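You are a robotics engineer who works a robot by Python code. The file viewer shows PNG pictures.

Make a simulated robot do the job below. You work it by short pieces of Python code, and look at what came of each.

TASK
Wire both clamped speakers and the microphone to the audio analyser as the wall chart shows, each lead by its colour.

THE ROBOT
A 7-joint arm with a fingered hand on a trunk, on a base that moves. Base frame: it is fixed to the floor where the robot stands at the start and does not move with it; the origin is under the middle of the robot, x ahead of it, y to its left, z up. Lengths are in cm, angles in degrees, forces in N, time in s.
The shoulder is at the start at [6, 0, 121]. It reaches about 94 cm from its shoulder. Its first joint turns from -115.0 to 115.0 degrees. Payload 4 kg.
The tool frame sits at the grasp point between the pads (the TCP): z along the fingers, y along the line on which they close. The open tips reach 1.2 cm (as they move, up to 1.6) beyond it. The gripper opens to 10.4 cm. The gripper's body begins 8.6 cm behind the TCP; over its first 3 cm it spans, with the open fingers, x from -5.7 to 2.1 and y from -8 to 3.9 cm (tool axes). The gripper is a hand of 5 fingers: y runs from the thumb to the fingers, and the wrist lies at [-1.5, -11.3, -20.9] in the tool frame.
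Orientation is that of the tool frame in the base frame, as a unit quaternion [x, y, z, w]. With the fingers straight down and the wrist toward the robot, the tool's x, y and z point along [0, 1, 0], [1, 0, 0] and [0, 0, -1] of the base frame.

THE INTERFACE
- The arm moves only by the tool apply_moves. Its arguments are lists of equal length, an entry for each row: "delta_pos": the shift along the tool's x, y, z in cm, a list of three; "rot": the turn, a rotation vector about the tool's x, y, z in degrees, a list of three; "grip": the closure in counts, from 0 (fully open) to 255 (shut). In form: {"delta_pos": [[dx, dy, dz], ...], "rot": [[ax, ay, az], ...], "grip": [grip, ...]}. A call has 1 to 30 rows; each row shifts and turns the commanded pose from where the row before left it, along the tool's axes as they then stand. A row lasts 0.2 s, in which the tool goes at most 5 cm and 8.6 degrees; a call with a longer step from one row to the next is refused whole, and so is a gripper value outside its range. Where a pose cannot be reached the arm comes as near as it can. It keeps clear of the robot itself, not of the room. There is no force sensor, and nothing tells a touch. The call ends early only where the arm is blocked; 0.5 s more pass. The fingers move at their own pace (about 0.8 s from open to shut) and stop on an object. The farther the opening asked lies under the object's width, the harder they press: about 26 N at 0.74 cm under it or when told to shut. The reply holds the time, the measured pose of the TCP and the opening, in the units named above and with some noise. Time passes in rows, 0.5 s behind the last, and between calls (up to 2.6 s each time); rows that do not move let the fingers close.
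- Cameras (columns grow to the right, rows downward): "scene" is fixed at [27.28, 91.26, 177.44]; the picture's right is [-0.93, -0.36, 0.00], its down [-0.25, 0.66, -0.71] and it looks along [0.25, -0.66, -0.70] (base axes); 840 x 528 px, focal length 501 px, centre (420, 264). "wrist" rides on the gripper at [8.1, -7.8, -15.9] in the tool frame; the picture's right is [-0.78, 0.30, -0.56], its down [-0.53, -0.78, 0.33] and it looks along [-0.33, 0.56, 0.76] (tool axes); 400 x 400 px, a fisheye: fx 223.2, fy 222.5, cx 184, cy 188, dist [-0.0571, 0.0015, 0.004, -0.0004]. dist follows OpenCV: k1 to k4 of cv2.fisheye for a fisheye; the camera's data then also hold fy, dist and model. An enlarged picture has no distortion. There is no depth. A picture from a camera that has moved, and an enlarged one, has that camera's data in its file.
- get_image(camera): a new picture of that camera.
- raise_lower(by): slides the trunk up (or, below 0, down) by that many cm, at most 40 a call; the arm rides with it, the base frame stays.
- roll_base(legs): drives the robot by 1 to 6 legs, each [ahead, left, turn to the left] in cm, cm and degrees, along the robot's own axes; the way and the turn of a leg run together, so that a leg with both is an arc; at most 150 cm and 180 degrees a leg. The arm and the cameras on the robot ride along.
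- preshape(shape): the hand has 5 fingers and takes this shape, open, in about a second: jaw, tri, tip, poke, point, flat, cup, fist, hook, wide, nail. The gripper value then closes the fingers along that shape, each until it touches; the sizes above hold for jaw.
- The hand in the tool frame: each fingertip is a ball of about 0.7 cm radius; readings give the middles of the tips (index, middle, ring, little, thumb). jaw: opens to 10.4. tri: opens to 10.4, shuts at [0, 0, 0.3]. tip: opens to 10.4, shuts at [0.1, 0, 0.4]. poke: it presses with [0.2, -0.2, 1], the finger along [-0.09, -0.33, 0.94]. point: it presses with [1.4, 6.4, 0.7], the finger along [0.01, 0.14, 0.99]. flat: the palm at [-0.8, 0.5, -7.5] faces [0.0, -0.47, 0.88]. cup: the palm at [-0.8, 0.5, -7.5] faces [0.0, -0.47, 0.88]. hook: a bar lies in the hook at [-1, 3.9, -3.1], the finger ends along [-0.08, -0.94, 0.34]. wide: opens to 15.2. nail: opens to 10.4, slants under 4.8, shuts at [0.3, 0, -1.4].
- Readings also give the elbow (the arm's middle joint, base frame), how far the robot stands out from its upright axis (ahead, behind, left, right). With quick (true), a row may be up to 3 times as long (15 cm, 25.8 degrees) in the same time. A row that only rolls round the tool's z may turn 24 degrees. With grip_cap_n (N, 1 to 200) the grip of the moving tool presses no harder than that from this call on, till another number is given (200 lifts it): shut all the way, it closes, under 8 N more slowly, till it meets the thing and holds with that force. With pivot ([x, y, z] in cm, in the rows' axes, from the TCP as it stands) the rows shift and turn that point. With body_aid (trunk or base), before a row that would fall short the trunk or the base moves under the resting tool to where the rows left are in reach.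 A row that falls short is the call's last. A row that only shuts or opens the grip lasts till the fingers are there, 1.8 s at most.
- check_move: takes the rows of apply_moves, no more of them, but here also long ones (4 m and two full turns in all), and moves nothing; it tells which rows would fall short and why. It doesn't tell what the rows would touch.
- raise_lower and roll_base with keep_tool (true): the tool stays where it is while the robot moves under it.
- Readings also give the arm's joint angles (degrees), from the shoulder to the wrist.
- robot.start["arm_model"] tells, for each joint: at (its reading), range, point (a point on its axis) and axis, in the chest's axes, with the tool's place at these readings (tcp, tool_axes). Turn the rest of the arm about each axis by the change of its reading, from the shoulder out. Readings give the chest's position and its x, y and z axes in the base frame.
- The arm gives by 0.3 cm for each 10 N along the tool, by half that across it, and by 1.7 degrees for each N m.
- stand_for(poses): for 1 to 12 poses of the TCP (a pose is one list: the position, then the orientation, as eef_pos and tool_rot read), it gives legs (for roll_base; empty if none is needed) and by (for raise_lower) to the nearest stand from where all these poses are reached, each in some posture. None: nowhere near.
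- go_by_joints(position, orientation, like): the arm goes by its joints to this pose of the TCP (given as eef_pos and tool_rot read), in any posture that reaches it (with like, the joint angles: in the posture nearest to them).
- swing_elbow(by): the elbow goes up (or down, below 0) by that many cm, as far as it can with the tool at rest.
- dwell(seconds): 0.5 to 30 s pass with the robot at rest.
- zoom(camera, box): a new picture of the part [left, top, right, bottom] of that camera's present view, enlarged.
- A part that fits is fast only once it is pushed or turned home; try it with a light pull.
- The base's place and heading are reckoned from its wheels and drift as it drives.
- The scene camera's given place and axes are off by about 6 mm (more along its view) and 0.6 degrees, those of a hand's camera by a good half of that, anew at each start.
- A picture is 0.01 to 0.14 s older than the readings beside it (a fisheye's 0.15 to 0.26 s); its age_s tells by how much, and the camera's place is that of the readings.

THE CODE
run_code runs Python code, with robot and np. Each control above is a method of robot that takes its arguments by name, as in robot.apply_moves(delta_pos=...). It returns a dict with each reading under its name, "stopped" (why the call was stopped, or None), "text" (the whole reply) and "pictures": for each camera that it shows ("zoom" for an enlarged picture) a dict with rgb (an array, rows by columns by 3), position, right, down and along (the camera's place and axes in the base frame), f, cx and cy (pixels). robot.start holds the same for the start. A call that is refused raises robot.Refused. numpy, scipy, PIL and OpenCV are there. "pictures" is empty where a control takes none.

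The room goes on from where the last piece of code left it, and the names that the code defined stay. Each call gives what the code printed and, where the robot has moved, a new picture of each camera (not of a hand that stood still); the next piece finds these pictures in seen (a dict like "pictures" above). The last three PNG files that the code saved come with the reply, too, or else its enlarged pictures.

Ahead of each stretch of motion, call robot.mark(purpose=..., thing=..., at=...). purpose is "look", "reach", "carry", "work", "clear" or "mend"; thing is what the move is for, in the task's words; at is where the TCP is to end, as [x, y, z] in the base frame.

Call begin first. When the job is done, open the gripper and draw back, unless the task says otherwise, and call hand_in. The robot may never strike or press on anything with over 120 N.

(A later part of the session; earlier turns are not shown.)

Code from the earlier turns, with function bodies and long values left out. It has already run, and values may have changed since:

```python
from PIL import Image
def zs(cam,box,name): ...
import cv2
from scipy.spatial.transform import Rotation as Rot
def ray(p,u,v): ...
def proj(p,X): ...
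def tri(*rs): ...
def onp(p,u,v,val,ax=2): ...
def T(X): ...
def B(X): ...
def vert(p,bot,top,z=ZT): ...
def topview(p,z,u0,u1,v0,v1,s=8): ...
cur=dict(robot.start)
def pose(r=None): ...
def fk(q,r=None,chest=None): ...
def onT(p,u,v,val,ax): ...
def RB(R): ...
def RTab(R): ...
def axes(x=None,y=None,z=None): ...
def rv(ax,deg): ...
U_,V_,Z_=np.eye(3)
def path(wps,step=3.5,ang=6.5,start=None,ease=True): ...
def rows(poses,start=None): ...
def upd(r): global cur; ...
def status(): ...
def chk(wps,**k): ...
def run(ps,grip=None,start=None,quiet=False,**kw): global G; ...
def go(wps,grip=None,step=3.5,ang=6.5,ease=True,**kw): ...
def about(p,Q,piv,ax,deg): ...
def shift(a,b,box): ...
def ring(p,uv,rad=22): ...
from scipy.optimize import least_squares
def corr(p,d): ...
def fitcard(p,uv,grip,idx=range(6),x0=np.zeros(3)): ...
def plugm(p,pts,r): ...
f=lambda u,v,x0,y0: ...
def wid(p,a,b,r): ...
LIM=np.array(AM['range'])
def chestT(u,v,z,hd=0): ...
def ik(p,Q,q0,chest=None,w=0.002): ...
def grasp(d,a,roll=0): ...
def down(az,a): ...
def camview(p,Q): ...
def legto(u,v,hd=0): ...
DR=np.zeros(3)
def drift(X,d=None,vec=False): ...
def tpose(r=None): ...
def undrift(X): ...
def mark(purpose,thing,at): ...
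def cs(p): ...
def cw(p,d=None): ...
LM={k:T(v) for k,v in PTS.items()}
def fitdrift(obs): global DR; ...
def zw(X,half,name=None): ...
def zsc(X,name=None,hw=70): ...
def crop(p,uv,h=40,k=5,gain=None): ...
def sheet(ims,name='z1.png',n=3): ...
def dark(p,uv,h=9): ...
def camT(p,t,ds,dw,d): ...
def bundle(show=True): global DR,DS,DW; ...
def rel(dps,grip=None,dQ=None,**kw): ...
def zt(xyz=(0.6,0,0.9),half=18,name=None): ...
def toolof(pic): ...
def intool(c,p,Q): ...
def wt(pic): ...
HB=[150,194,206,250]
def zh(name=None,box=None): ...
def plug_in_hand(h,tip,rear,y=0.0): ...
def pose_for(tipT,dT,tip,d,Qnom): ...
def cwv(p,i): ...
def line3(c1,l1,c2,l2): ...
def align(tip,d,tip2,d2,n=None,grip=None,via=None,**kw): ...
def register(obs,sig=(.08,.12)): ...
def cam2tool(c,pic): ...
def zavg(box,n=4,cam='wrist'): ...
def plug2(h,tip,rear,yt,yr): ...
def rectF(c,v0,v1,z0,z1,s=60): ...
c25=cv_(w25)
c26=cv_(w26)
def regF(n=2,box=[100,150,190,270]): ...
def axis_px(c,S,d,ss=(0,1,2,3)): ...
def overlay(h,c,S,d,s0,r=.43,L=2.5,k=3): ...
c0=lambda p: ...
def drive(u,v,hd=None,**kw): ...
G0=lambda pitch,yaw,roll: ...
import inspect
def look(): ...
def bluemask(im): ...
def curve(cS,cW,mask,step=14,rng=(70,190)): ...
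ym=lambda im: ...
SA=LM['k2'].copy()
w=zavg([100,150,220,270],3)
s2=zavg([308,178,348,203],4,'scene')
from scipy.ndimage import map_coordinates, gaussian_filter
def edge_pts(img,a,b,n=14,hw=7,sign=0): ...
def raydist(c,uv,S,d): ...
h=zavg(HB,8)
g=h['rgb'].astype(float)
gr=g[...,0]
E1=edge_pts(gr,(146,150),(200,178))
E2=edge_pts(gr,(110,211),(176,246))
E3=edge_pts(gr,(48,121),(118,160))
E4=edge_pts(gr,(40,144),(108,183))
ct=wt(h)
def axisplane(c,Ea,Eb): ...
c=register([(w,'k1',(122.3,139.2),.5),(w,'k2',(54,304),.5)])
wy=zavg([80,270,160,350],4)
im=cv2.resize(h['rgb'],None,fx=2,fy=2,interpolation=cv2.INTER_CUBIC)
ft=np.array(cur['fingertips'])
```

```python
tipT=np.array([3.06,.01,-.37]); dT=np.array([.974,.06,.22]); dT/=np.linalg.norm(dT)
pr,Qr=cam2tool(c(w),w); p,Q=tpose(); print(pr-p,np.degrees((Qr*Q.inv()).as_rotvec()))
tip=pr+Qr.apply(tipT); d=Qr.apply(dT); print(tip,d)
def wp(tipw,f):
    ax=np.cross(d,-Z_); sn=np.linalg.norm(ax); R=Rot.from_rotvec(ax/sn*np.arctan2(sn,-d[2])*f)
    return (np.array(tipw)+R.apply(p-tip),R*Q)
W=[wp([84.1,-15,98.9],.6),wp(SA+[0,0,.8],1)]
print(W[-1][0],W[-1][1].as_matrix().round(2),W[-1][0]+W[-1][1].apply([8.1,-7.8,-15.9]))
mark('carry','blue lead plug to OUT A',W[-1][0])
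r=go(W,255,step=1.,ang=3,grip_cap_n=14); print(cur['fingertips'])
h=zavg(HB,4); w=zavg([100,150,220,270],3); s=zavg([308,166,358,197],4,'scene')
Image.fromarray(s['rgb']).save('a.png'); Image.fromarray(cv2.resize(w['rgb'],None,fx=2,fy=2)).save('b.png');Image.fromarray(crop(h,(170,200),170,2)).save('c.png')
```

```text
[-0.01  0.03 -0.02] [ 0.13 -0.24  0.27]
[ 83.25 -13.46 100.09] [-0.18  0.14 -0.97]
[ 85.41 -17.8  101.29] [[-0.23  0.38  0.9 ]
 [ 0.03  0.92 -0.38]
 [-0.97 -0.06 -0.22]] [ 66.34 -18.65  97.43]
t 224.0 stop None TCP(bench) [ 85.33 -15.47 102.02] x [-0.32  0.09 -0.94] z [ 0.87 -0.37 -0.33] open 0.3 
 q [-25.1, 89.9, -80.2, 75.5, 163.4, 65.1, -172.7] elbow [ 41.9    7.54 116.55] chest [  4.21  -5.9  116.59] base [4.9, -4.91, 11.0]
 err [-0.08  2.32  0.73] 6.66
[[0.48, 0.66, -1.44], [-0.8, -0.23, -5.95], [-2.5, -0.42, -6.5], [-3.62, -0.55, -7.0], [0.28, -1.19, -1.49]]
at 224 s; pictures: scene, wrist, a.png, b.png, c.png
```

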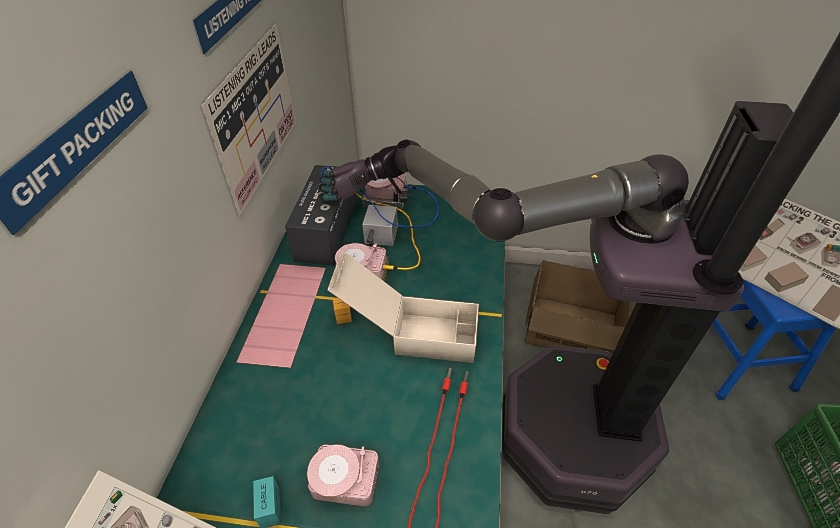

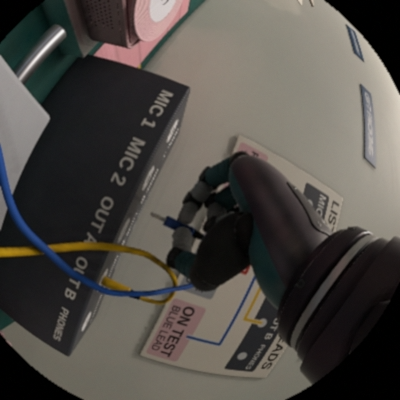

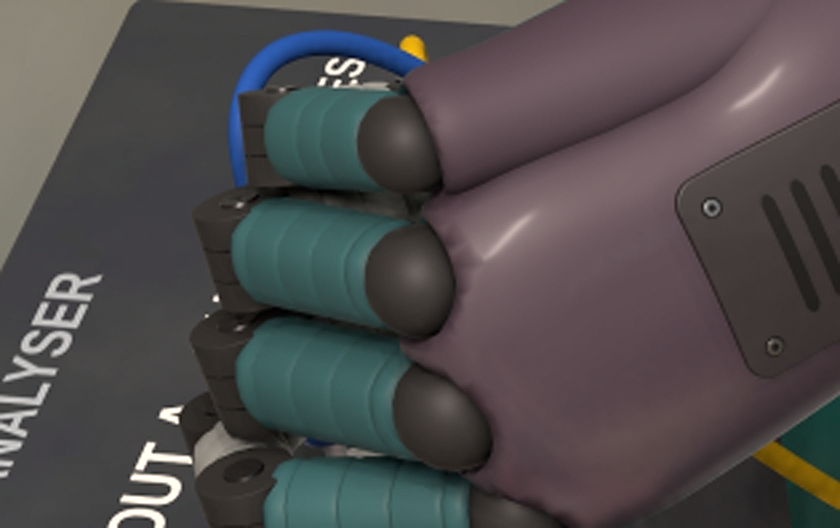

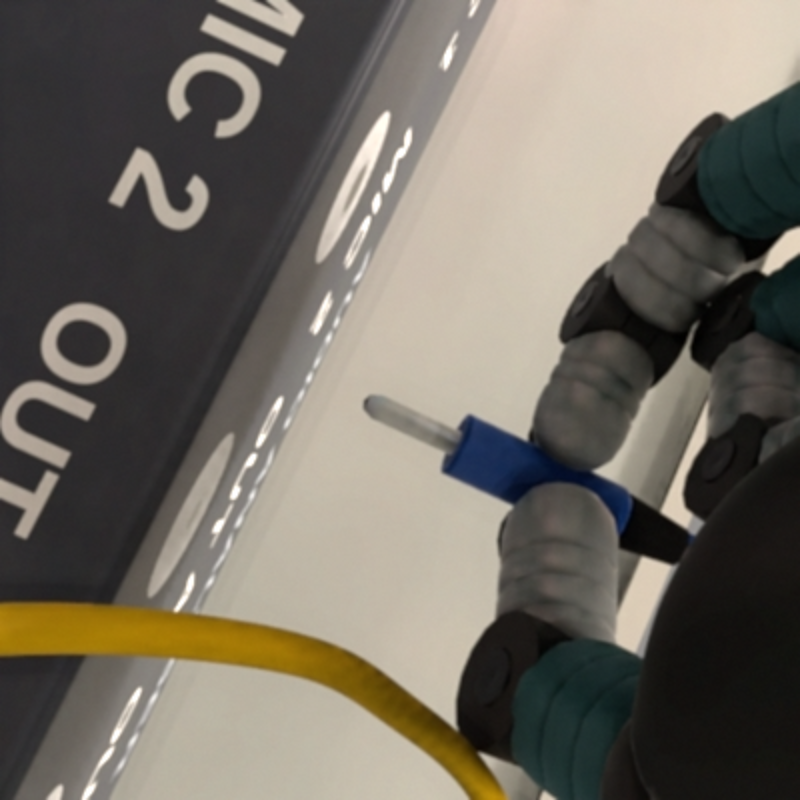

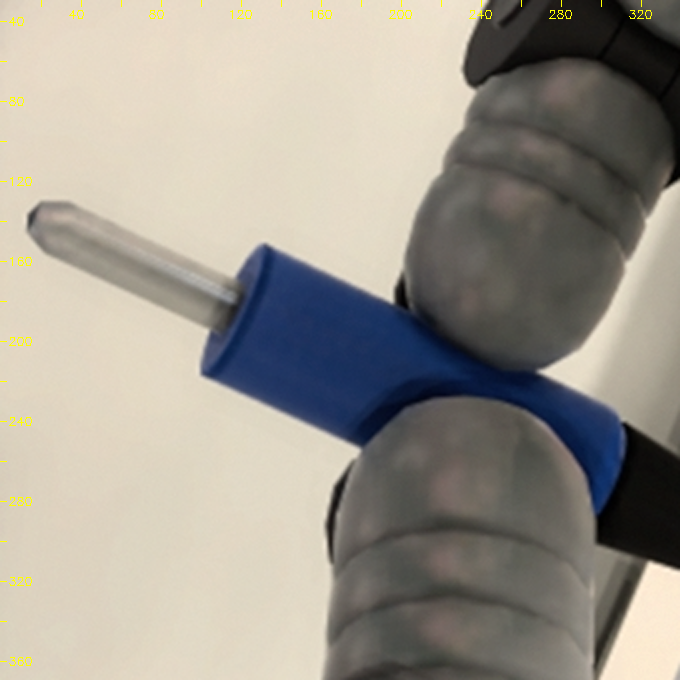

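```python
print(r['text']); print(LIM)
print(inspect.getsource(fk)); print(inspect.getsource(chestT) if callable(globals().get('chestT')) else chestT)
pf,Qf=pose_for(tipT,dT,SA+[0,0,-1.4],-Z_,down(-22,13))
chk([W[-1],(pf,Qf)])
```

```text
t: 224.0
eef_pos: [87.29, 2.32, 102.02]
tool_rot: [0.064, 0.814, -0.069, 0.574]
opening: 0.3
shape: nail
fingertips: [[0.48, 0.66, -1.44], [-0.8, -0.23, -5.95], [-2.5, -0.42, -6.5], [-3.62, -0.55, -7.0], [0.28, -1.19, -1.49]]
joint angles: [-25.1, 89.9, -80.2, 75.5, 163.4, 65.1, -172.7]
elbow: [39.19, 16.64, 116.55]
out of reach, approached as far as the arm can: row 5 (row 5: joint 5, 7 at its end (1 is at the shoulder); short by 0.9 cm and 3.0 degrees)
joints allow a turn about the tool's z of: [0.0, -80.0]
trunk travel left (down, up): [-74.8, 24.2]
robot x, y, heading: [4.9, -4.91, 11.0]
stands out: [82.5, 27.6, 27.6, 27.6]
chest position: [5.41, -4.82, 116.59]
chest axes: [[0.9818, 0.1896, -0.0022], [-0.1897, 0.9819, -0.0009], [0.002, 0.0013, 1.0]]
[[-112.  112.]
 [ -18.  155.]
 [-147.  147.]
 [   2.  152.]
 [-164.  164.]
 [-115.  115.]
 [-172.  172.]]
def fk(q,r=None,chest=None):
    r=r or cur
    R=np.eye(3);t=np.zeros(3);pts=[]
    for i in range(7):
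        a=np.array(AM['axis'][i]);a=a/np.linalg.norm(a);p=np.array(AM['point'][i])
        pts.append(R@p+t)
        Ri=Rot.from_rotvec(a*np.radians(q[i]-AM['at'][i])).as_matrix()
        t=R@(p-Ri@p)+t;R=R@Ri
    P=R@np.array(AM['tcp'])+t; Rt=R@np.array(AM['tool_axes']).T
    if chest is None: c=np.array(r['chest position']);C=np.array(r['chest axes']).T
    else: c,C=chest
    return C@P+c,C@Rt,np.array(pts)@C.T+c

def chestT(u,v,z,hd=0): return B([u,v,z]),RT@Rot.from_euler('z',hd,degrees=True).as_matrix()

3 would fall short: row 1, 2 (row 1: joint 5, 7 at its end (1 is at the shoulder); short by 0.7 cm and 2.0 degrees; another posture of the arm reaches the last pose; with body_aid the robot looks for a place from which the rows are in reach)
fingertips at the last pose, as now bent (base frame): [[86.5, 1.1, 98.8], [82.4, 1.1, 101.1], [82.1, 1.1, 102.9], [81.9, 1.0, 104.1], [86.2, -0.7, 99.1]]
at 224 s; pictures: scene, wrist
```

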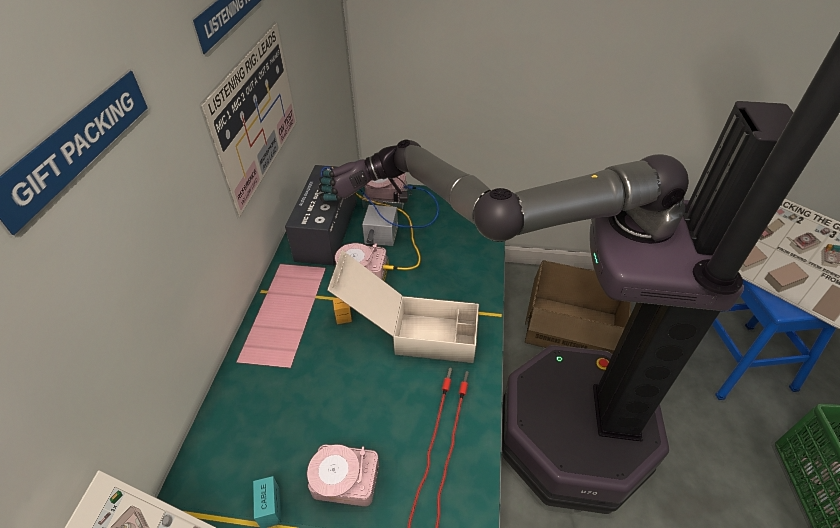

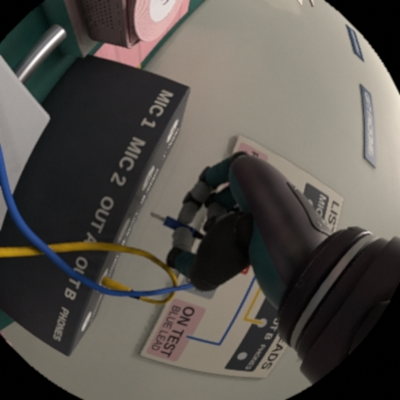

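```python
q0=np.array(cur['joint angles']); cp=np.array(cur['chest position']); CA=np.array(cur['chest axes']).T
def ikm(p,Q,q0,chest,lim=None):
    P=B(undrift(p));M=RB(Rot.from_euler('z',-DR[2],degrees=True)*Q).as_matrix()
    def f(q):
        a,b,pts=fk(q,chest=chest)
        return np.r_[10*(a-P),np.degrees(Rot.from_matrix(b.T@M).as_rotvec())*5,.02*np.maximum(0,np.abs(q-LIM.mean(1))-(np.diff(LIM,axis=1)[:,0]/2-25)),.001*(q-q0)]
    s=least_squares(f,q0); q=s.x; return q,np.min(np.minimum(q-LIM[:,0],LIM[:,1]-q)),T(fk(q,chest=chest)[2][3])
for az in (-35,-22,-10):
  for dz in (8,0,-5,-10,-15):
    o=[]
    for a in (13,):
        pf,Qf=pose_for(tipT,dT,SA+[0,0,-1.4],-Z_,down(az,a))
        q,m,el=ikm(pf,Qf,q0,(cp+[0,0,dz],CA)); print(az,dz,q.round(0),round(m,1),el.round(0))
```

```text
-35 8 [ -28.  121. -100.   71.  196.   44. -164.] -32.1 [ 37.   7. 107.]
-35 0 [ -30.  110.  -97.   77.  183.   50. -161.] -19.4 [ 39.   9. 104.]
-35 -5 [ -30.  103.  -97.   79.  176.   52. -160.] -11.9 [ 40.  10. 103.]
-35 -10 [ -30.   97.  -97.   80.  168.   54. -159.] -4.5 [ 41.  10. 103.]
-35 -15 [ -30.   90.  -97.   79.  161.   55. -157.] 2.9 [ 41.  10. 102.]
-22 8 [ -21.  105.  -78.   68.  184.   63. -187.] -20.2 [ 42.   5. 115.]
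-22 0 [ -23.   99.  -84.   74.  178.   66. -179.] -13.8 [ 42.   6. 111.]
-22 -5 [ -24.   95.  -87.   76.  173.   68. -175.] -8.8 [ 42.   7. 108.]
-22 -10 [ -24.   90.  -89.   77.  167.   69. -171.] -3.5 [ 43.   7. 106.]
-22 -15 [ -24.   85.  -91.   76.  162.   69. -168.] 2.1 [ 42.   7. 104.]
-10 8 [ -12.  100.  -71.   61.  173.   75. -194.] -21.9 [ 44.  -0. 118.]
-10 0 [ -15.   94.  -77.   67.  169.   78. -186.] -14.2 [ 44.   2. 114.]
-10 -5 [ -16.   91.  -81.   69.  166.   79. -182.] -10.0 [ 44.   2. 111.]
-10 -10 [ -16.   86.  -84.   70.  163.   80. -178.] -5.9 [ 44.   3. 109.]
-10 -15 [ -16.   82.  -86.   70.  159.   81. -174.] -2.0 [ 44.   3. 106.]
at 224 s; pictures: none, as the robot has not moved
```

```python
p,Q=tpose()
for az in (-28,-22):
  for dz in (-14,-18,-22):
    for a in (13,17):
        pf,Qf=pose_for(tipT,np.array([np.cos(np.radians(a)),.03,np.sin(np.radians(a))])/np.hypot(1,.03),SA+[0,0,-1.4],-Z_,down(az,a))
        q,m,el=ikm(pf,Qf,q0,(cp+[0,0,dz],CA)); print(az,dz,a,q.round(0),round(m,1),el.round(0))
sE=zavg([440,150,580,238],1,'scene'); im=sE['rgb'].copy(); E=drift(T(cur['elbow'])); q=proj(cs(sE),E); rr=cs(sE)['f']/np.linalg.norm(E-cs(sE)['position'])
for k in (4,5,6): cv2.circle(im,(int(q[0]),int(q[1])),int(rr*k),(255,0,255),1)
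Image.fromarray(im).save('a.png')
Image.fromarray(crop(h,(116,184),50,8,gain=1.6)).save('b.png')
```

```text
-28 -14 13 [ -27.   88.  -93.   78.  164.   63. -164.] -0.2 [ 42.   9. 104.]
-28 -14 17 [ -26.   85.  -90.   76.  158.   63. -161.] 6.4 [ 42.   8. 106.]
-28 -18 13 [ -27.   83.  -94.   77.  159.   63. -162.] 5.0 [ 42.   8. 103.]
-28 -18 17 [ -25.   80.  -92.   75.  153.   63. -158.] 11.4 [ 42.   8. 104.]
-28 -22 13 [ -26.   79.  -95.   76.  154.   63. -159.] 10.2 [ 41.   8. 101.]
-28 -22 17 [ -25.   76.  -93.   73.  148.   63. -155.] 16.3 [ 41.   7. 103.]
-22 -14 13 [ -24.   86.  -89.   76.  163.   69. -169.] 0.8 [ 43.   7. 105.]
-22 -14 17 [ -23.   83.  -88.   74.  157.   69. -165.] 6.7 [ 43.   6. 107.]
-22 -18 13 [ -23.   82.  -91.   75.  159.   69. -166.] 5.2 [ 42.   7. 104.]
-22 -18 17 [ -22.   79.  -90.   73.  153.   69. -162.] 10.1 [ 42.   6. 105.]
-22 -22 13 [ -23.   78.  -92.   74.  154.   69. -163.] 9.2 [ 42.   6. 102.]
-22 -22 17 [ -22.   76.  -92.   71.  149.   69. -159.] 13.4 [ 42.   5. 103.]
at 224 s; pictures: a.png, b.png
```

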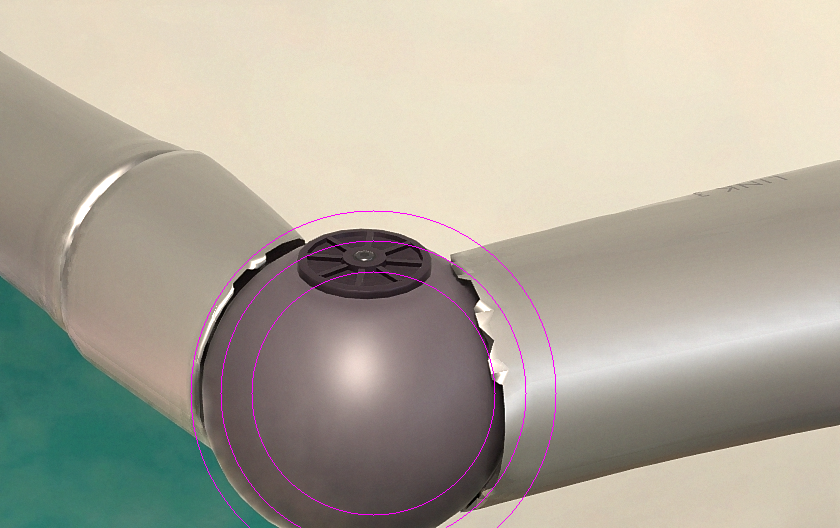

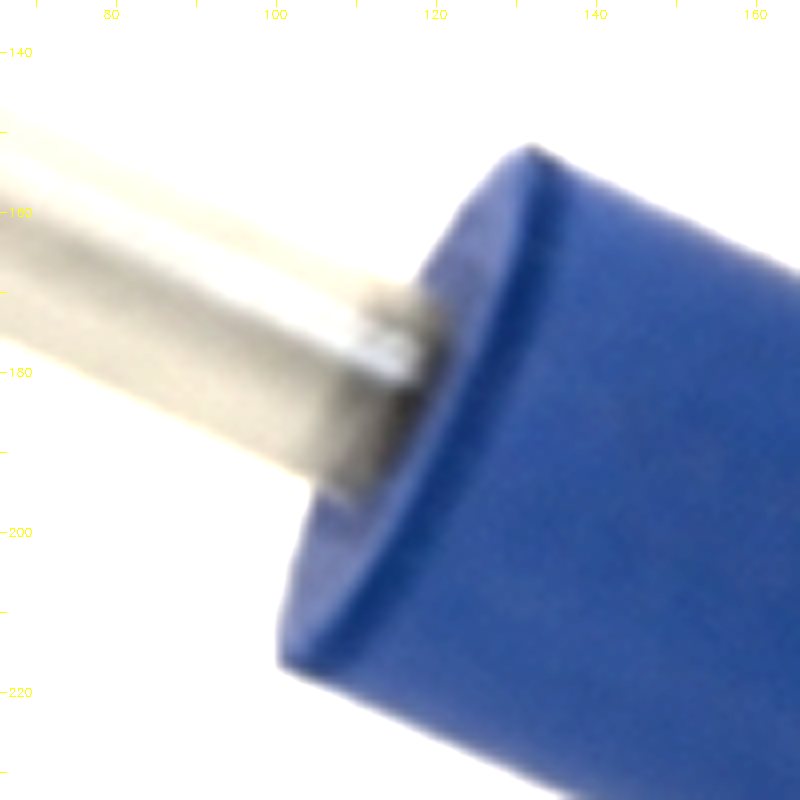

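```python
p,Q=tpose(); mark('carry','blue lead plug to OUT A',p)
r=upd(robot.raise_lower(by=-20,keep_tool=True)); status(); print(r['text'][-600:])
h=zavg(HB,6); w=zavg([100,150,220,270],3); s=zavg([308,176,358,207],4,'scene')
Image.fromarray(s['rgb']).save('a.png'); Image.fromarray(cv2.resize(w['rgb'],None,fx=2,fy=2)).save('b.png');Image.fromarray(crop(h,(170,200),170,2)).save('c.png')
```

```text
t 227.8 stop None TCP(bench) [ 85.45 -15.46 101.93] x [-0.32  0.09 -0.94] z [ 0.87 -0.37 -0.33] open 0.32 
 q [-24.7, 74.3, -92.6, 71.3, 144.6, 68.0, -154.4] elbow [ 41.08   7.02 106.56] chest [ 4.18 -5.89 96.92] base [4.9, -4.91, 11.0]
t: 227.8
eef_pos: [87.4, 2.36, 101.93]
tool_rot: [0.065, 0.814, -0.068, 0.574]
opening: 0.32
shape: nail
fingertips: [[0.48, 0.66, -1.44], [-0.8, -0.23, -5.95], [-2.5, -0.42, -6.5], [-3.72, -0.61, -7.05], [0.28, -1.19, -1.49]]
joint angles: [-24.7, 74.3, -92.6, 71.3, 144.6, 68.0, -154.4]
elbow: [38.5, 15.95, 106.56]
trunk travel left (down, up): [-54.8, 44.2]
robot x, y, heading: [4.9, -4.91, 11.0]
stands out: [82.6, 27.6, 27.6, 27.6]
chest position: [5.38, -4.82, 96.92]
chest axes: [[0.9819, 0.1896, -0.0022], [-0.1896, 0.9819, -0.0008], [0.002, 0.0012, 1.0]]
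at 228 s; pictures: scene, wrist, a.png, b.png, c.png
```

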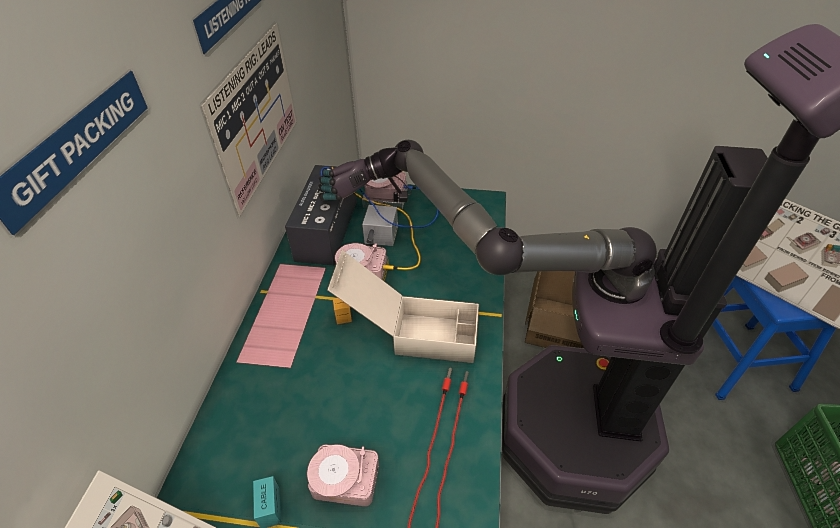

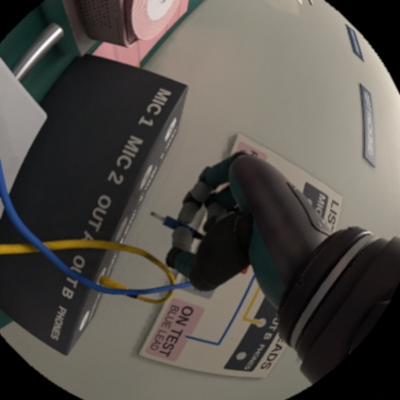

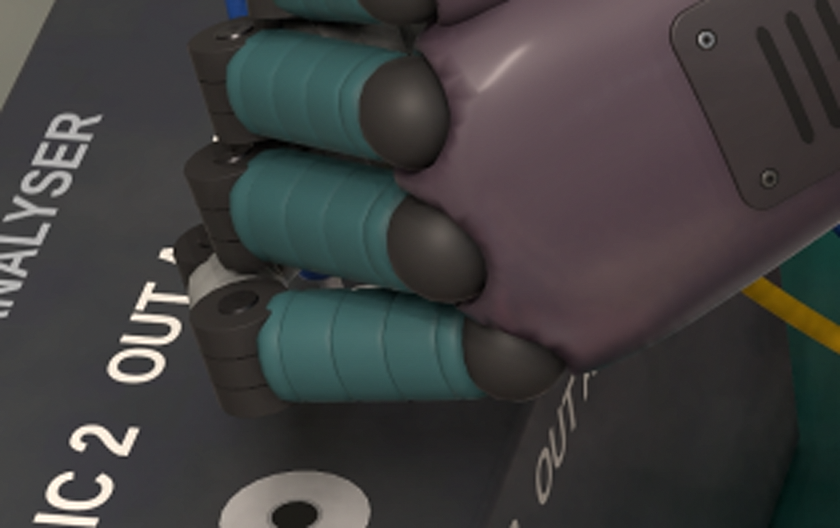

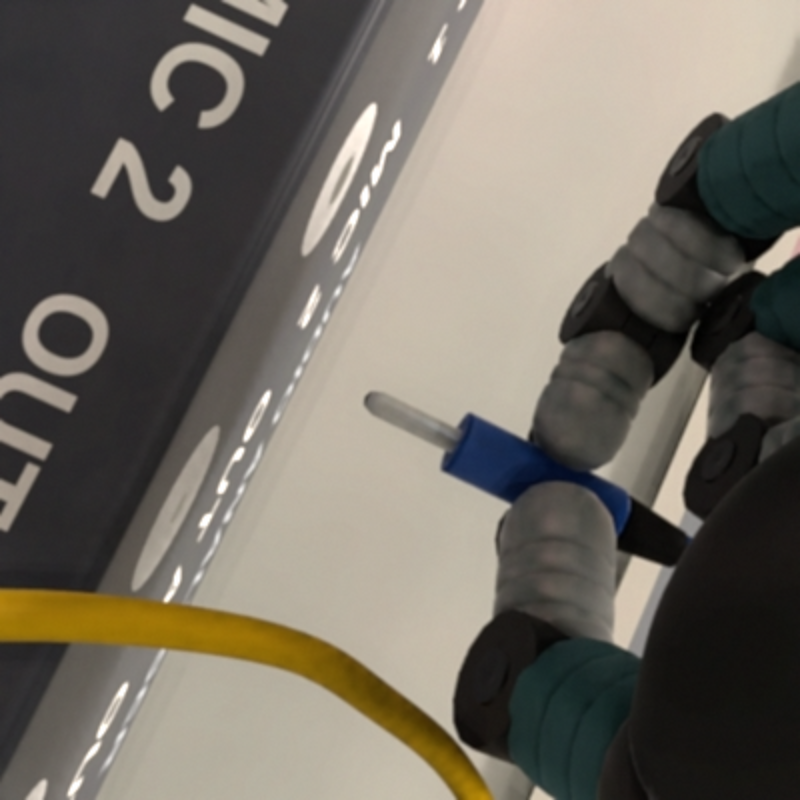

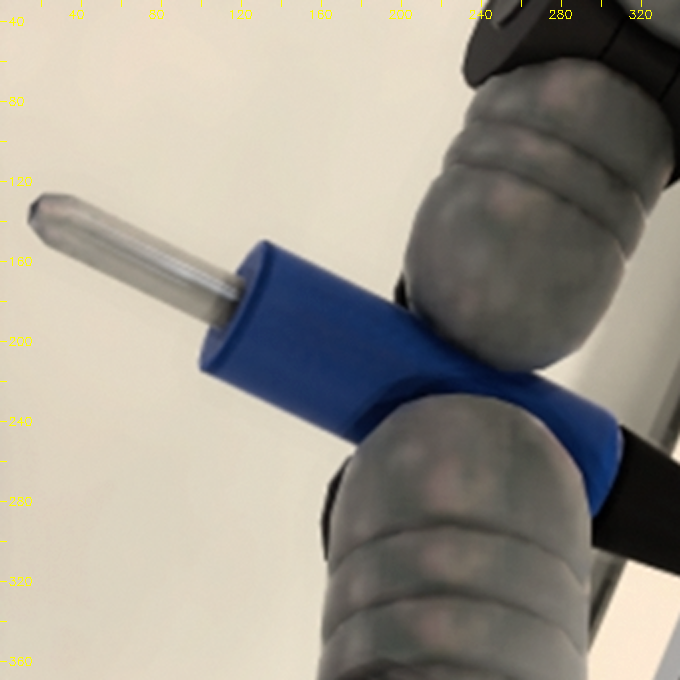

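```python
def plugfit(h,tip,ra,rb,ea,eb,e,dist=None,R=.43):
    """tip px, rim ends ra/rb, far ends of the body edges ea/eb, e=d.r (negative: the face is seen); pose in the camera-fixed tool frame"""
    ct=wt(h); gr=h['rgb'].astype(float)[...,0]; ra,rb,ea,eb=map(np.array,(ra,rb,ea,eb))
    E1=edge_pts(gr,ra+.12*(ea-ra),ea); E2=edge_pts(gr,rb+.12*(eb-rb),eb)
    R1=np.array([ray(ct,*x)[1] for x in E1]); R2=np.array([ray(ct,*x)[1] for x in E2])
    rt=ray(ct,*tip)[1]; rs=ray(ct,*((ra+rb)/2))[1]
    n=np.cross(rt,R1.mean(0)+R2.mean(0)); n/=np.linalg.norm(n)
    n2=sum(a*np.sign(a@n) for a in axisplane(ct,E1,E2)); n2/=np.linalg.norm(n2)
    wd=abs(np.mean(R1@n)-np.mean(R2@n)); 
    n3=(n+n2)/np.linalg.norm(n+n2); t=np.cross(n3,rs); t*=np.sign(t[0])/np.linalg.norm(t); d=t*np.sqrt(1-e*e)+rs*e
    D=dist or 2*R/wd; S=ct['position']+rs*D
    L=np.linalg.lstsq(np.stack([d,-rt],1),ct['position']-S,rcond=None)[0][0]
    print('width',round(wd,5),'D',round(2*R/wd,2),'plane diff deg',np.degrees(np.arccos(min(1,n@n2))).round(2),'sh',S,'d',d,'pin',round(L,2))
    return S+L*d,d,S
tipT,dT,shT=plugfit(h,(14,134),(132,149),(100,214),(194,179),(174,249),-.18)
print(ring(w,(169,89),30),dark(w,(170,88),5))
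sheet([crop(w,(170,89),45,6),crop(w,(88,253),45,6)],'a.png',2)
s=zavg([316,185,340,200],6,'scene'); Image.fromarray(np.clip(s['rgb']*1.6,0,255).astype(np.uint8)).save('b.png')
```

```text
width 0.04697 D 18.31 plane diff deg 0.53 sh [ 1.95 -0.38 -1.1 ] d [ 0.98 -0.01  0.19] pin 1.36
[169.66  88.27] [170.94  88.34]
at 228 s; pictures: a.png, b.png
```

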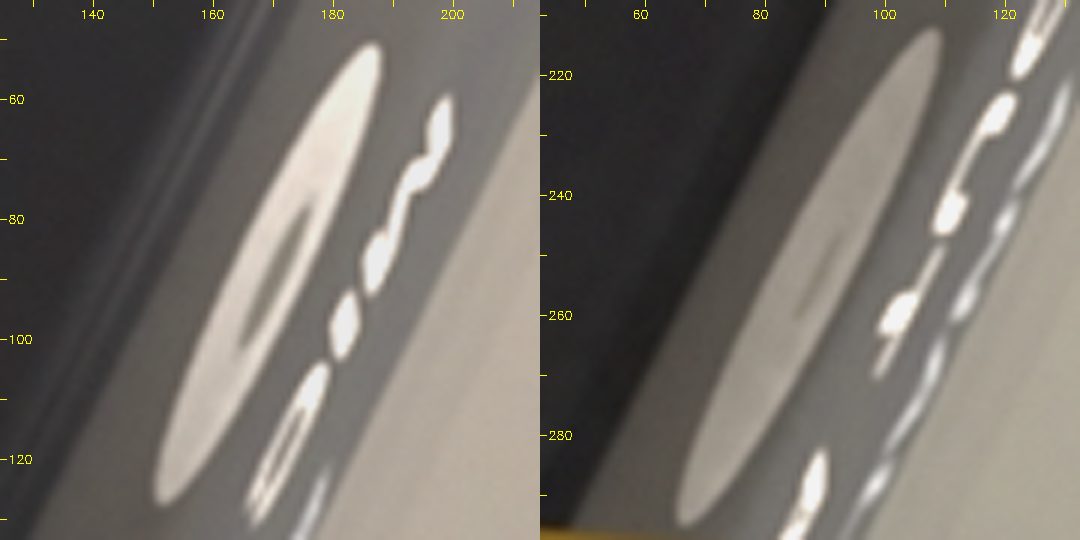

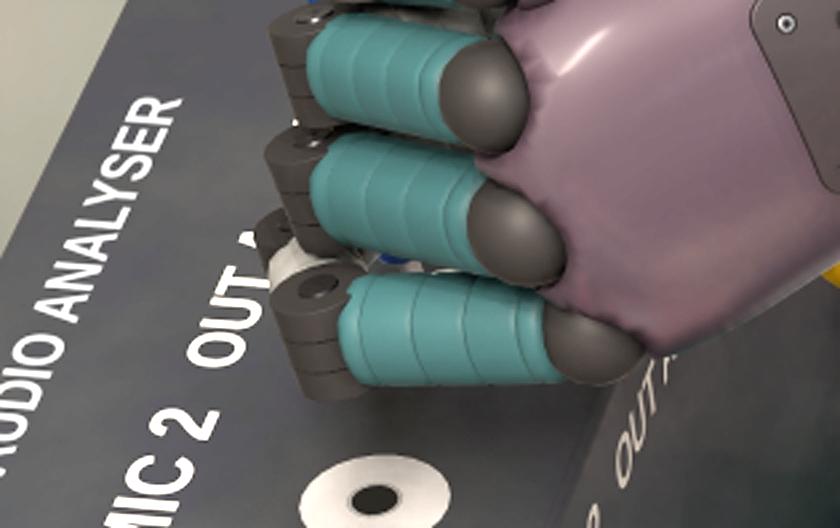

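```python
c=register([(w,'k1',(170.7,89.2),.5),(w,'k2',(89.3,253),.5)])
pr,Qr=cam2tool(c(w),w); p,Q=tpose(); print(pr-p,np.degrees((Qr*Q.inv()).as_rotvec()))
tip=pr+Qr.apply(tipT); d=Qr.apply(dT); sh=pr+Qr.apply(shT); print(tip,sh,d)
cS=cs(s); print(proj(cS,LM['k1']),dark(s,(375,499),20),proj(cS,LM['k2']))
def drawplug(pic,c,sh,d,k=6,ctr=None,hh=60,r=.43,L=2.5,pin=1.4,gain=1.6):
    ctr=proj(c,sh) if ctr is None else ctr
    im=crop(pic,ctr,hh,k,gain); o=np.round(ctr)-hh
    a=np.cross(d,[.3,.5,.1]);a/=np.linalg.norm(a);b=np.cross(d,a); t=np.linspace(0,2*np.pi,60)
    f=lambda X:((proj(c,X)-o+.5)*k).astype(np.int32)
    for s_ in (0,-L): cv2.polylines(im,[f(sh+d*s_+r*(np.outer(np.cos(t),a)+np.outer(np.sin(t),b)))],True,(255,0,255),1)
    cv2.polylines(im,[f(np.array([sh-L*d,sh+pin*d]))],False,(0,255,255),1)
    return im
Image.fromarray(drawplug(s,cS,sh,d,5,hh=80)).save('a.png')
```

```text
reg [ 0.03  0.    0.07 -0.    0.04  0.  ] res [-0.1  0.5  0.2 -0.5]
[ 0.04 -0.    0.11] [-0.13 -0.13  0.1 ]
[ 83.57 -15.21  99.22] [ 83.77 -15.23 100.57] [-0.15  0.01 -0.99]
[373.95 500.85] [383.55 508.97] [454.22 311.05]
at 228 s; pictures: a.png
```

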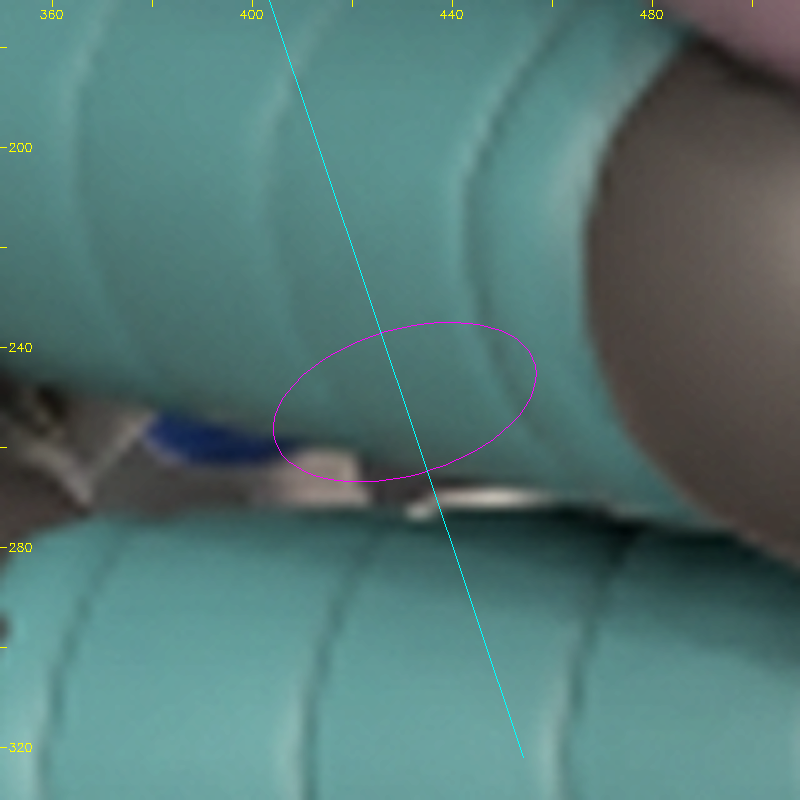

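```python
ct=wt(h); C0=ct['position']
def atD(k): 
    S=C0+(shT-C0)*k; T_=C0+(tipT-C0)*k; a=proj(cS,pr+Qr.apply(S)); b=proj(cS,pr+Qr.apply(T_)); return a[0]+(267-a[1])*(b[0]-a[0])/(b[1]-a[1])-(411-1),S,T_
from scipy.optimize import brentq
k=brentq(lambda k:atD(k)[0],.9,1.1); _,shT,tipT=atD(k); print(k,shT,tipT,'diam',.86*k)
tip=pr+Qr.apply(tipT); d=Qr.apply(dT); print(tip,d)
W=[wp(SA+[0,0,.7],1)]
chk(W)
mark('carry','blue lead plug to OUT A',W[-1][0])
r=go(W,255,step=.8,ang=2.5); print(cur['fingertips'])
h=zavg(HB,6); w=zavg([100,150,220,270],3); s=zavg([316,182,340,197],6,'scene')
Image.fromarray(np.clip(s['rgb']*1.5,0,255).astype(np.uint8)).save('a.png'); Image.fromarray(cv2.resize(w['rgb'],None,fx=2,fy=2)).save('b.png');Image.fromarray(crop(h,(170,200),170,2)).save('c.png')
```

```text
1.0236100870967653 [ 1.8  -0.2  -0.73] [ 3.17 -0.21 -0.47] diam 0.8803046749032181
[ 83.99 -15.2   99.21] [-0.15  0.01 -0.99]
3 every row is in reach
fingertips at the last pose, as now bent (base frame): [[86.5, 1.1, 101.0], [82.2, 0.9, 103.2], [81.9, 0.8, 105.0], [81.5, 0.7, 106.2], [86.1, -0.7, 101.3]]
t 229.4 stop None TCP(bench) [ 85.36 -17.63 101.32] x [-0.17  0.08 -0.98] z [ 0.91 -0.37 -0.19] open 0.32 
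 q [-23.8, 76.5, -89.5, 75.3, 156.5, 68.3, -166.7] elbow [ 41.63   6.63 105.  ] chest [ 4.18 -5.89 96.92] base [4.9, -4.91, 11.0]
 err [-0.05  0.11  0.14] 0.22
[[0.48, 0.66, -1.44], [-0.8, -0.23, -5.95], [-2.5, -0.42, -6.5], [-3.72, -0.61, -7.05], [0.28, -1.19, -1.49]]
at 229 s; pictures: scene, wrist, a.png, b.png, c.png
```

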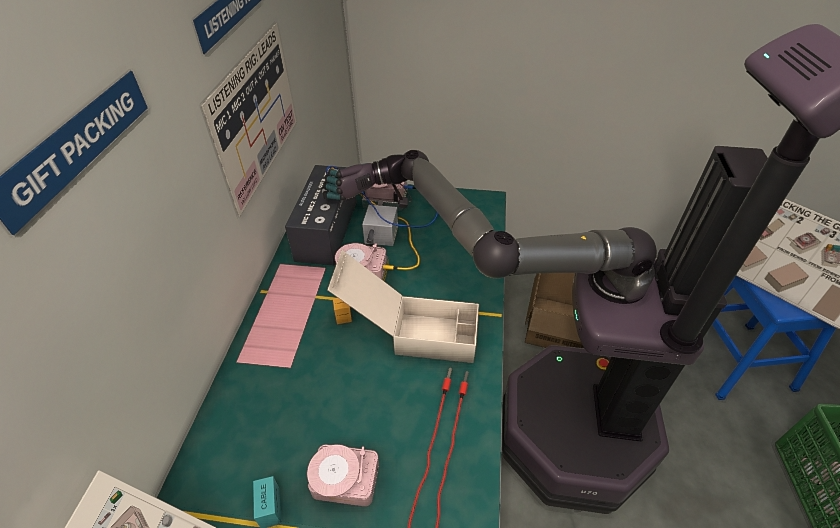

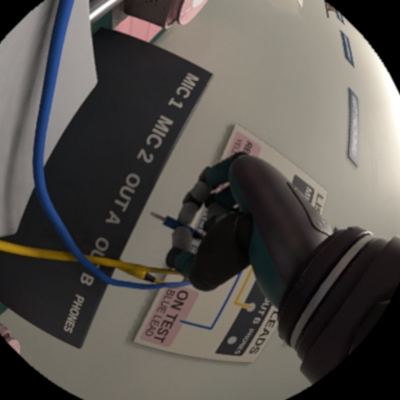

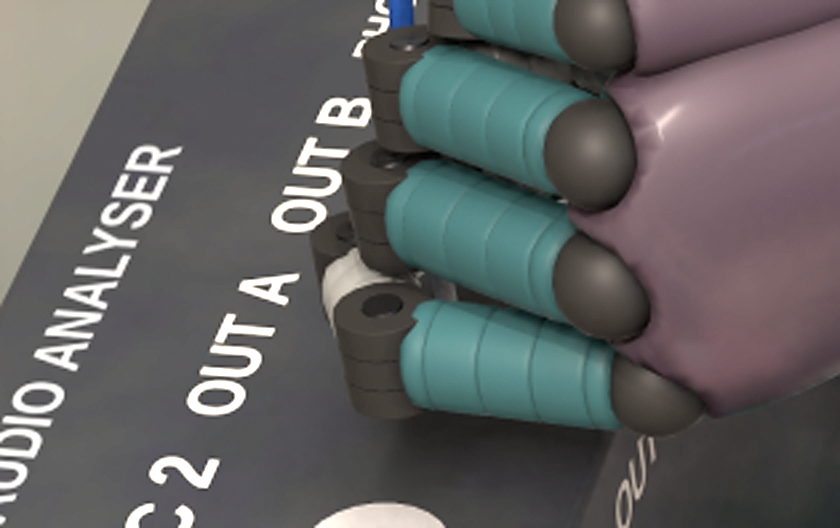

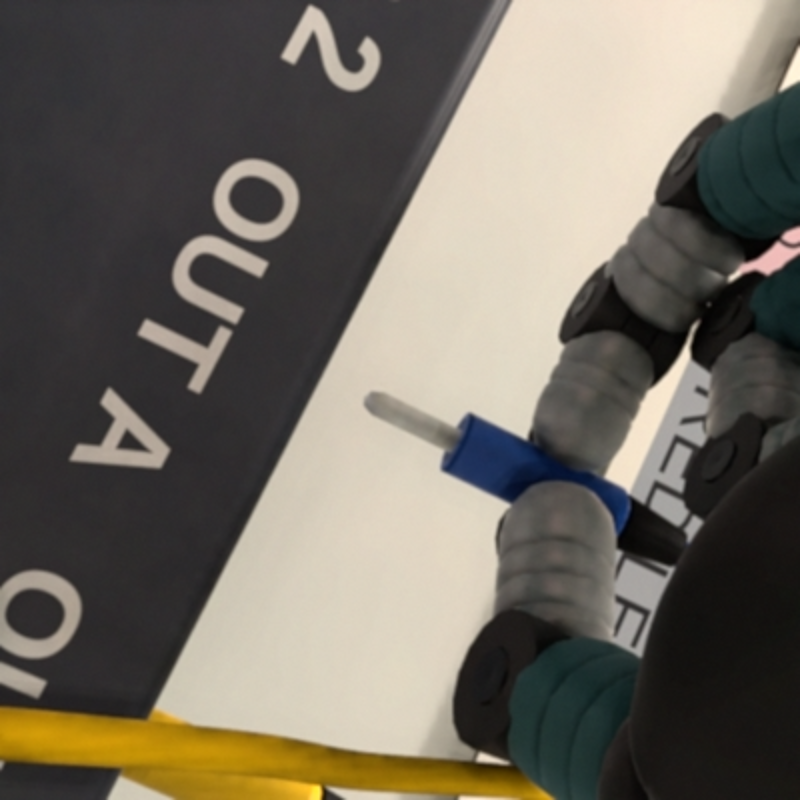

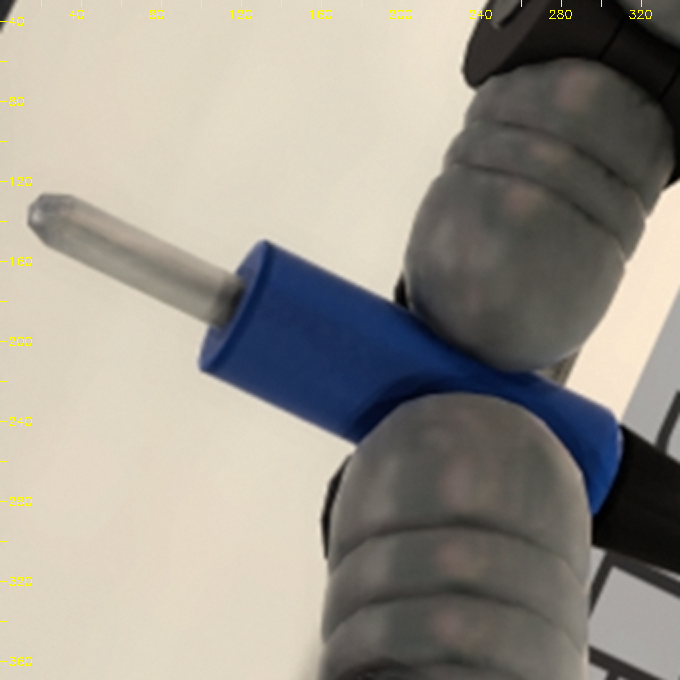

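```python
A1=rectF(c25,-21,-12,94.3,97.8); A2=rectF(c26,-21,-12,94.3,97.8); wF=zavg([90,150,190,270],4); A3=rectF(cw(wF),-21,-12,94.3,97.8)
Image.fromarray(np.vstack([A1,A2,A3])).save('a.png')
cS=cs(s); print(proj(cS,SA),proj(cS,SA+[0,0,.8]),proj(cS,SA+[0,0,2.2]))
Image.fromarray(crop(s,(445,295),45,8,2.)).save('b.png')
```

```text
[454.22 359.05] [447.94 319.93] [436.82 250.67]
at 229 s; pictures: a.png, b.png
```

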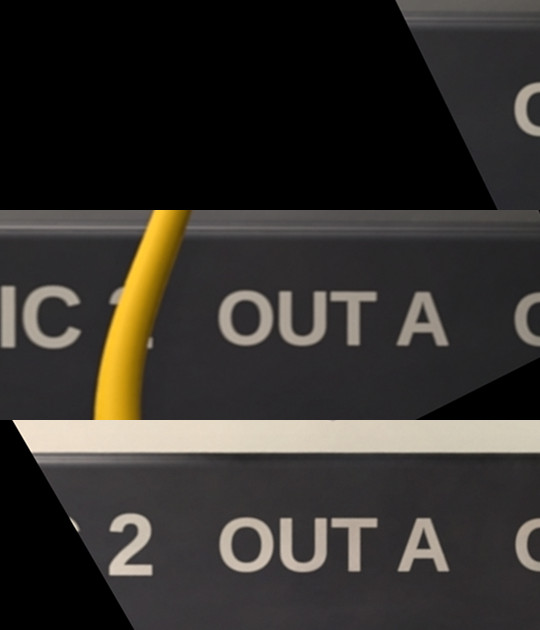

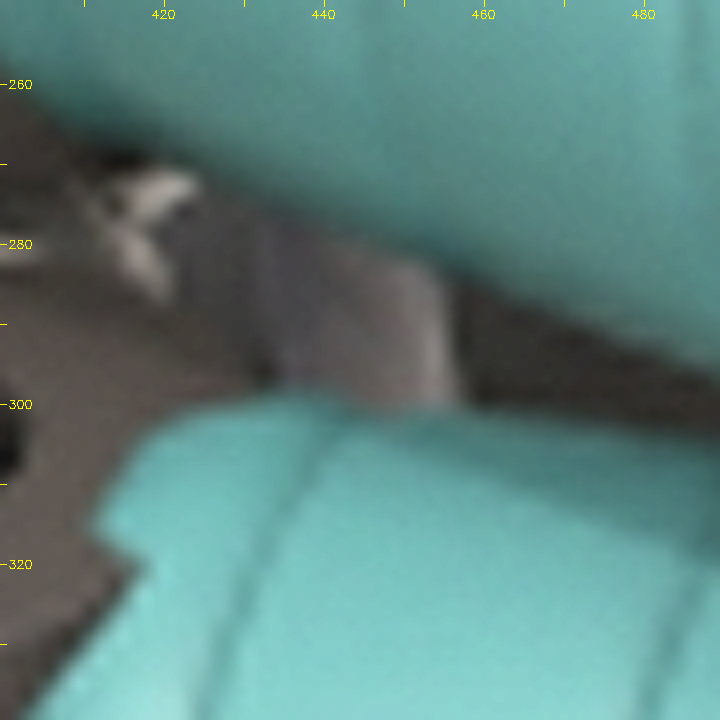

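```python
REFA=A2.copy()
def regA(n=3,box=[90,150,190,270]):
    w=zavg(box,n); b_=rectF(cw(w),-21,-12,94.3,97.8); sh=shift({'rgb':REFA},{'rgb':b_},(205,65,460,150))
    off=np.array([0,sh[0]/60,sh[1]/60]); print('regA',off,round(float(sh[2]),2))
    return w,(lambda p:{**cw(p),'position':cw(p)['position']+off})
wF,c=regA()
pr,Qr=cam2tool(c(wF),wF); p,Q=tpose(); tip=pr+Qr.apply(tipT); d=Qr.apply(dT); print(pr-p,tip,tip-SA,d)
tq,dq,e=line3(c(h),[(14,134),(116,181.5)],cs(s),[(446.5-1.3,302),(443-1.3,281)]); print(tq,dq)
print(onp(c(h),14,134,SA[0],0)-SA,onp(c(h),116,181.5,SA[0],0)-SA)
```

```text
regA [0.   0.02 0.27] 0.99
[0.07 0.03 0.11] [ 84.37 -17.4   98.4 ] [-0.02  0.13  0.84] [-0. -0. -1.]
[ 84.43 -17.51  98.54] [ 0.   -0.02 -1.  ]
[0.   0.12 0.84] [0.   0.14 2.24]
at 229 s; pictures: 667_zoom.png, 668_zoom.png, 669_zoom.png
```

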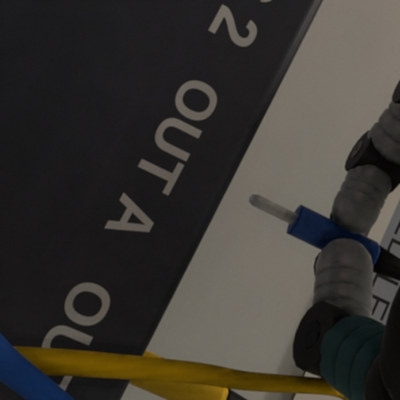

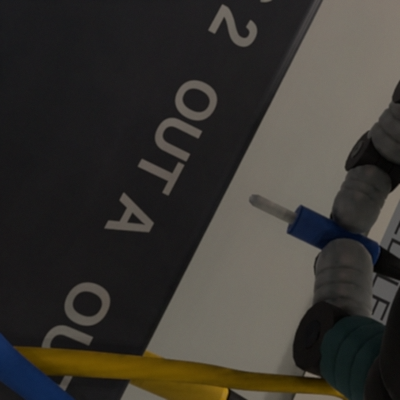

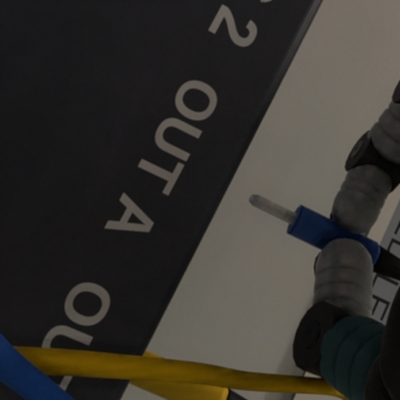

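```python
mark('work','blue lead plug into OUT A',p+[0,-.1,-2.2])
def stateA():
    wF,c=regA(2); h=zavg(HB,3); s=zavg([316,182,340,197],4,'scene')
    pr,Qr=cam2tool(c(wF),wF); tip=pr+Qr.apply(tipT); print('tip-SA',tip-SA,Qr.apply(dT),'TCP',tpose()[0],cur['fingertips'][0],cur['fingertips'][4],cur['opening'])
    Image.fromarray(crop(h,(170,200),170,2)).save('c.png')
    q=proj(cs(s),SA+[0,0,1.2]); im=crop(s,(445,320),45,8,2.); o=np.array([400,275])
    a=(proj(cs(s),np.array([SA,SA+[0,0,2.5]]))+[1.3,-1.5]-o+.5)*8; cv2.polylines(im,[a.astype(np.int32)],False,(255,255,0),1); Image.fromarray(im).save('b.png')
    return h,s,c
r=rel([[.02,-.09,-.3],[0,0,-.35]],255,quiet=True)
h,s,c=stateA()
```

```text
regA [0.   0.12 0.1 ] 0.98
tip-SA [-0.12 -0.    0.1 ] [-0. -0. -1.] TCP [ 85.25 -17.8  100.72] [0.48, 0.66, -1.44] [0.28, -1.19, -1.49] 0.32
at 230 s; pictures: scene, wrist, c.png, b.png
```

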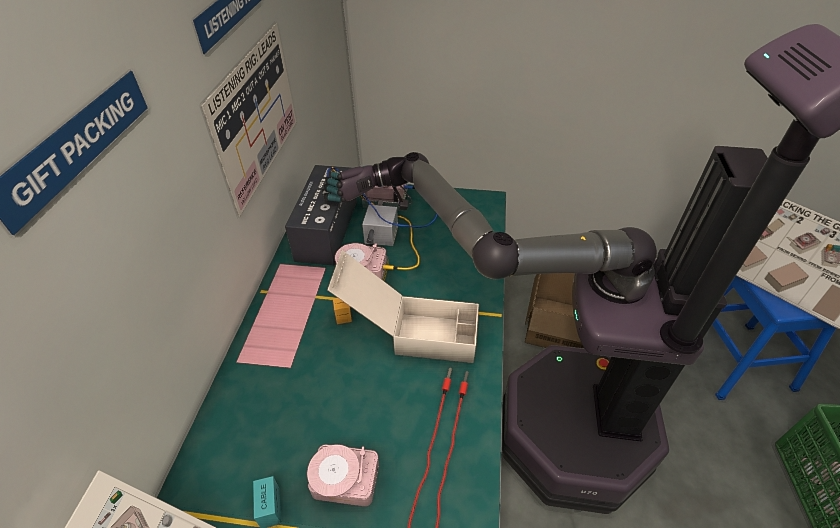

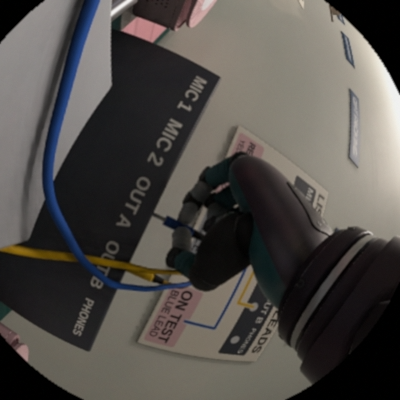

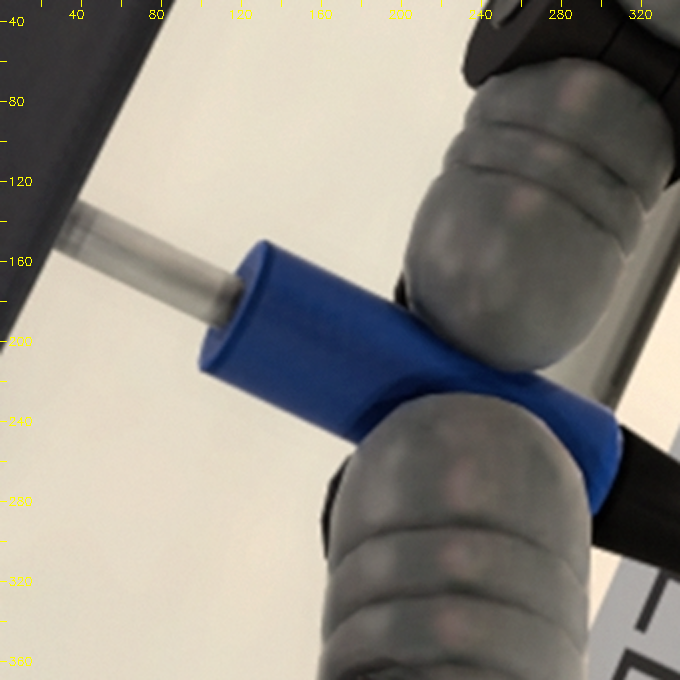

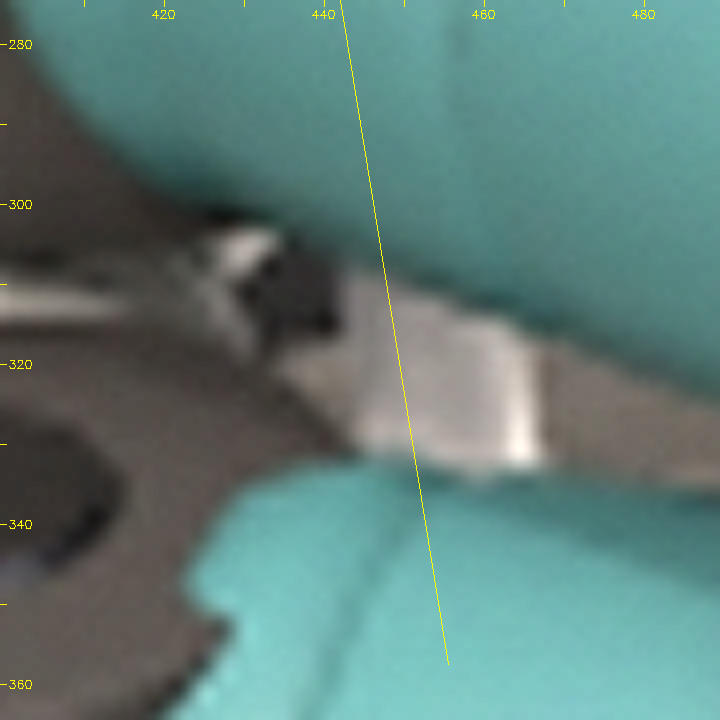

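```python
r=rel([[.1,0,0],[0,0,-.3],[0,0,-.3]],255,quiet=True)
h,s,c=stateA()
```

```text
regA [ 0.   -0.03  0.17] 0.96
tip-SA [-0.06 -0.1  -0.38] [-0. -0. -1.] TCP [ 85.47 -17.91 100.04] [0.38, 0.73, -1.34] [0.17, -1.16, -1.41] 0.23
at 231 s; pictures: scene, wrist, c.png, b.png
```

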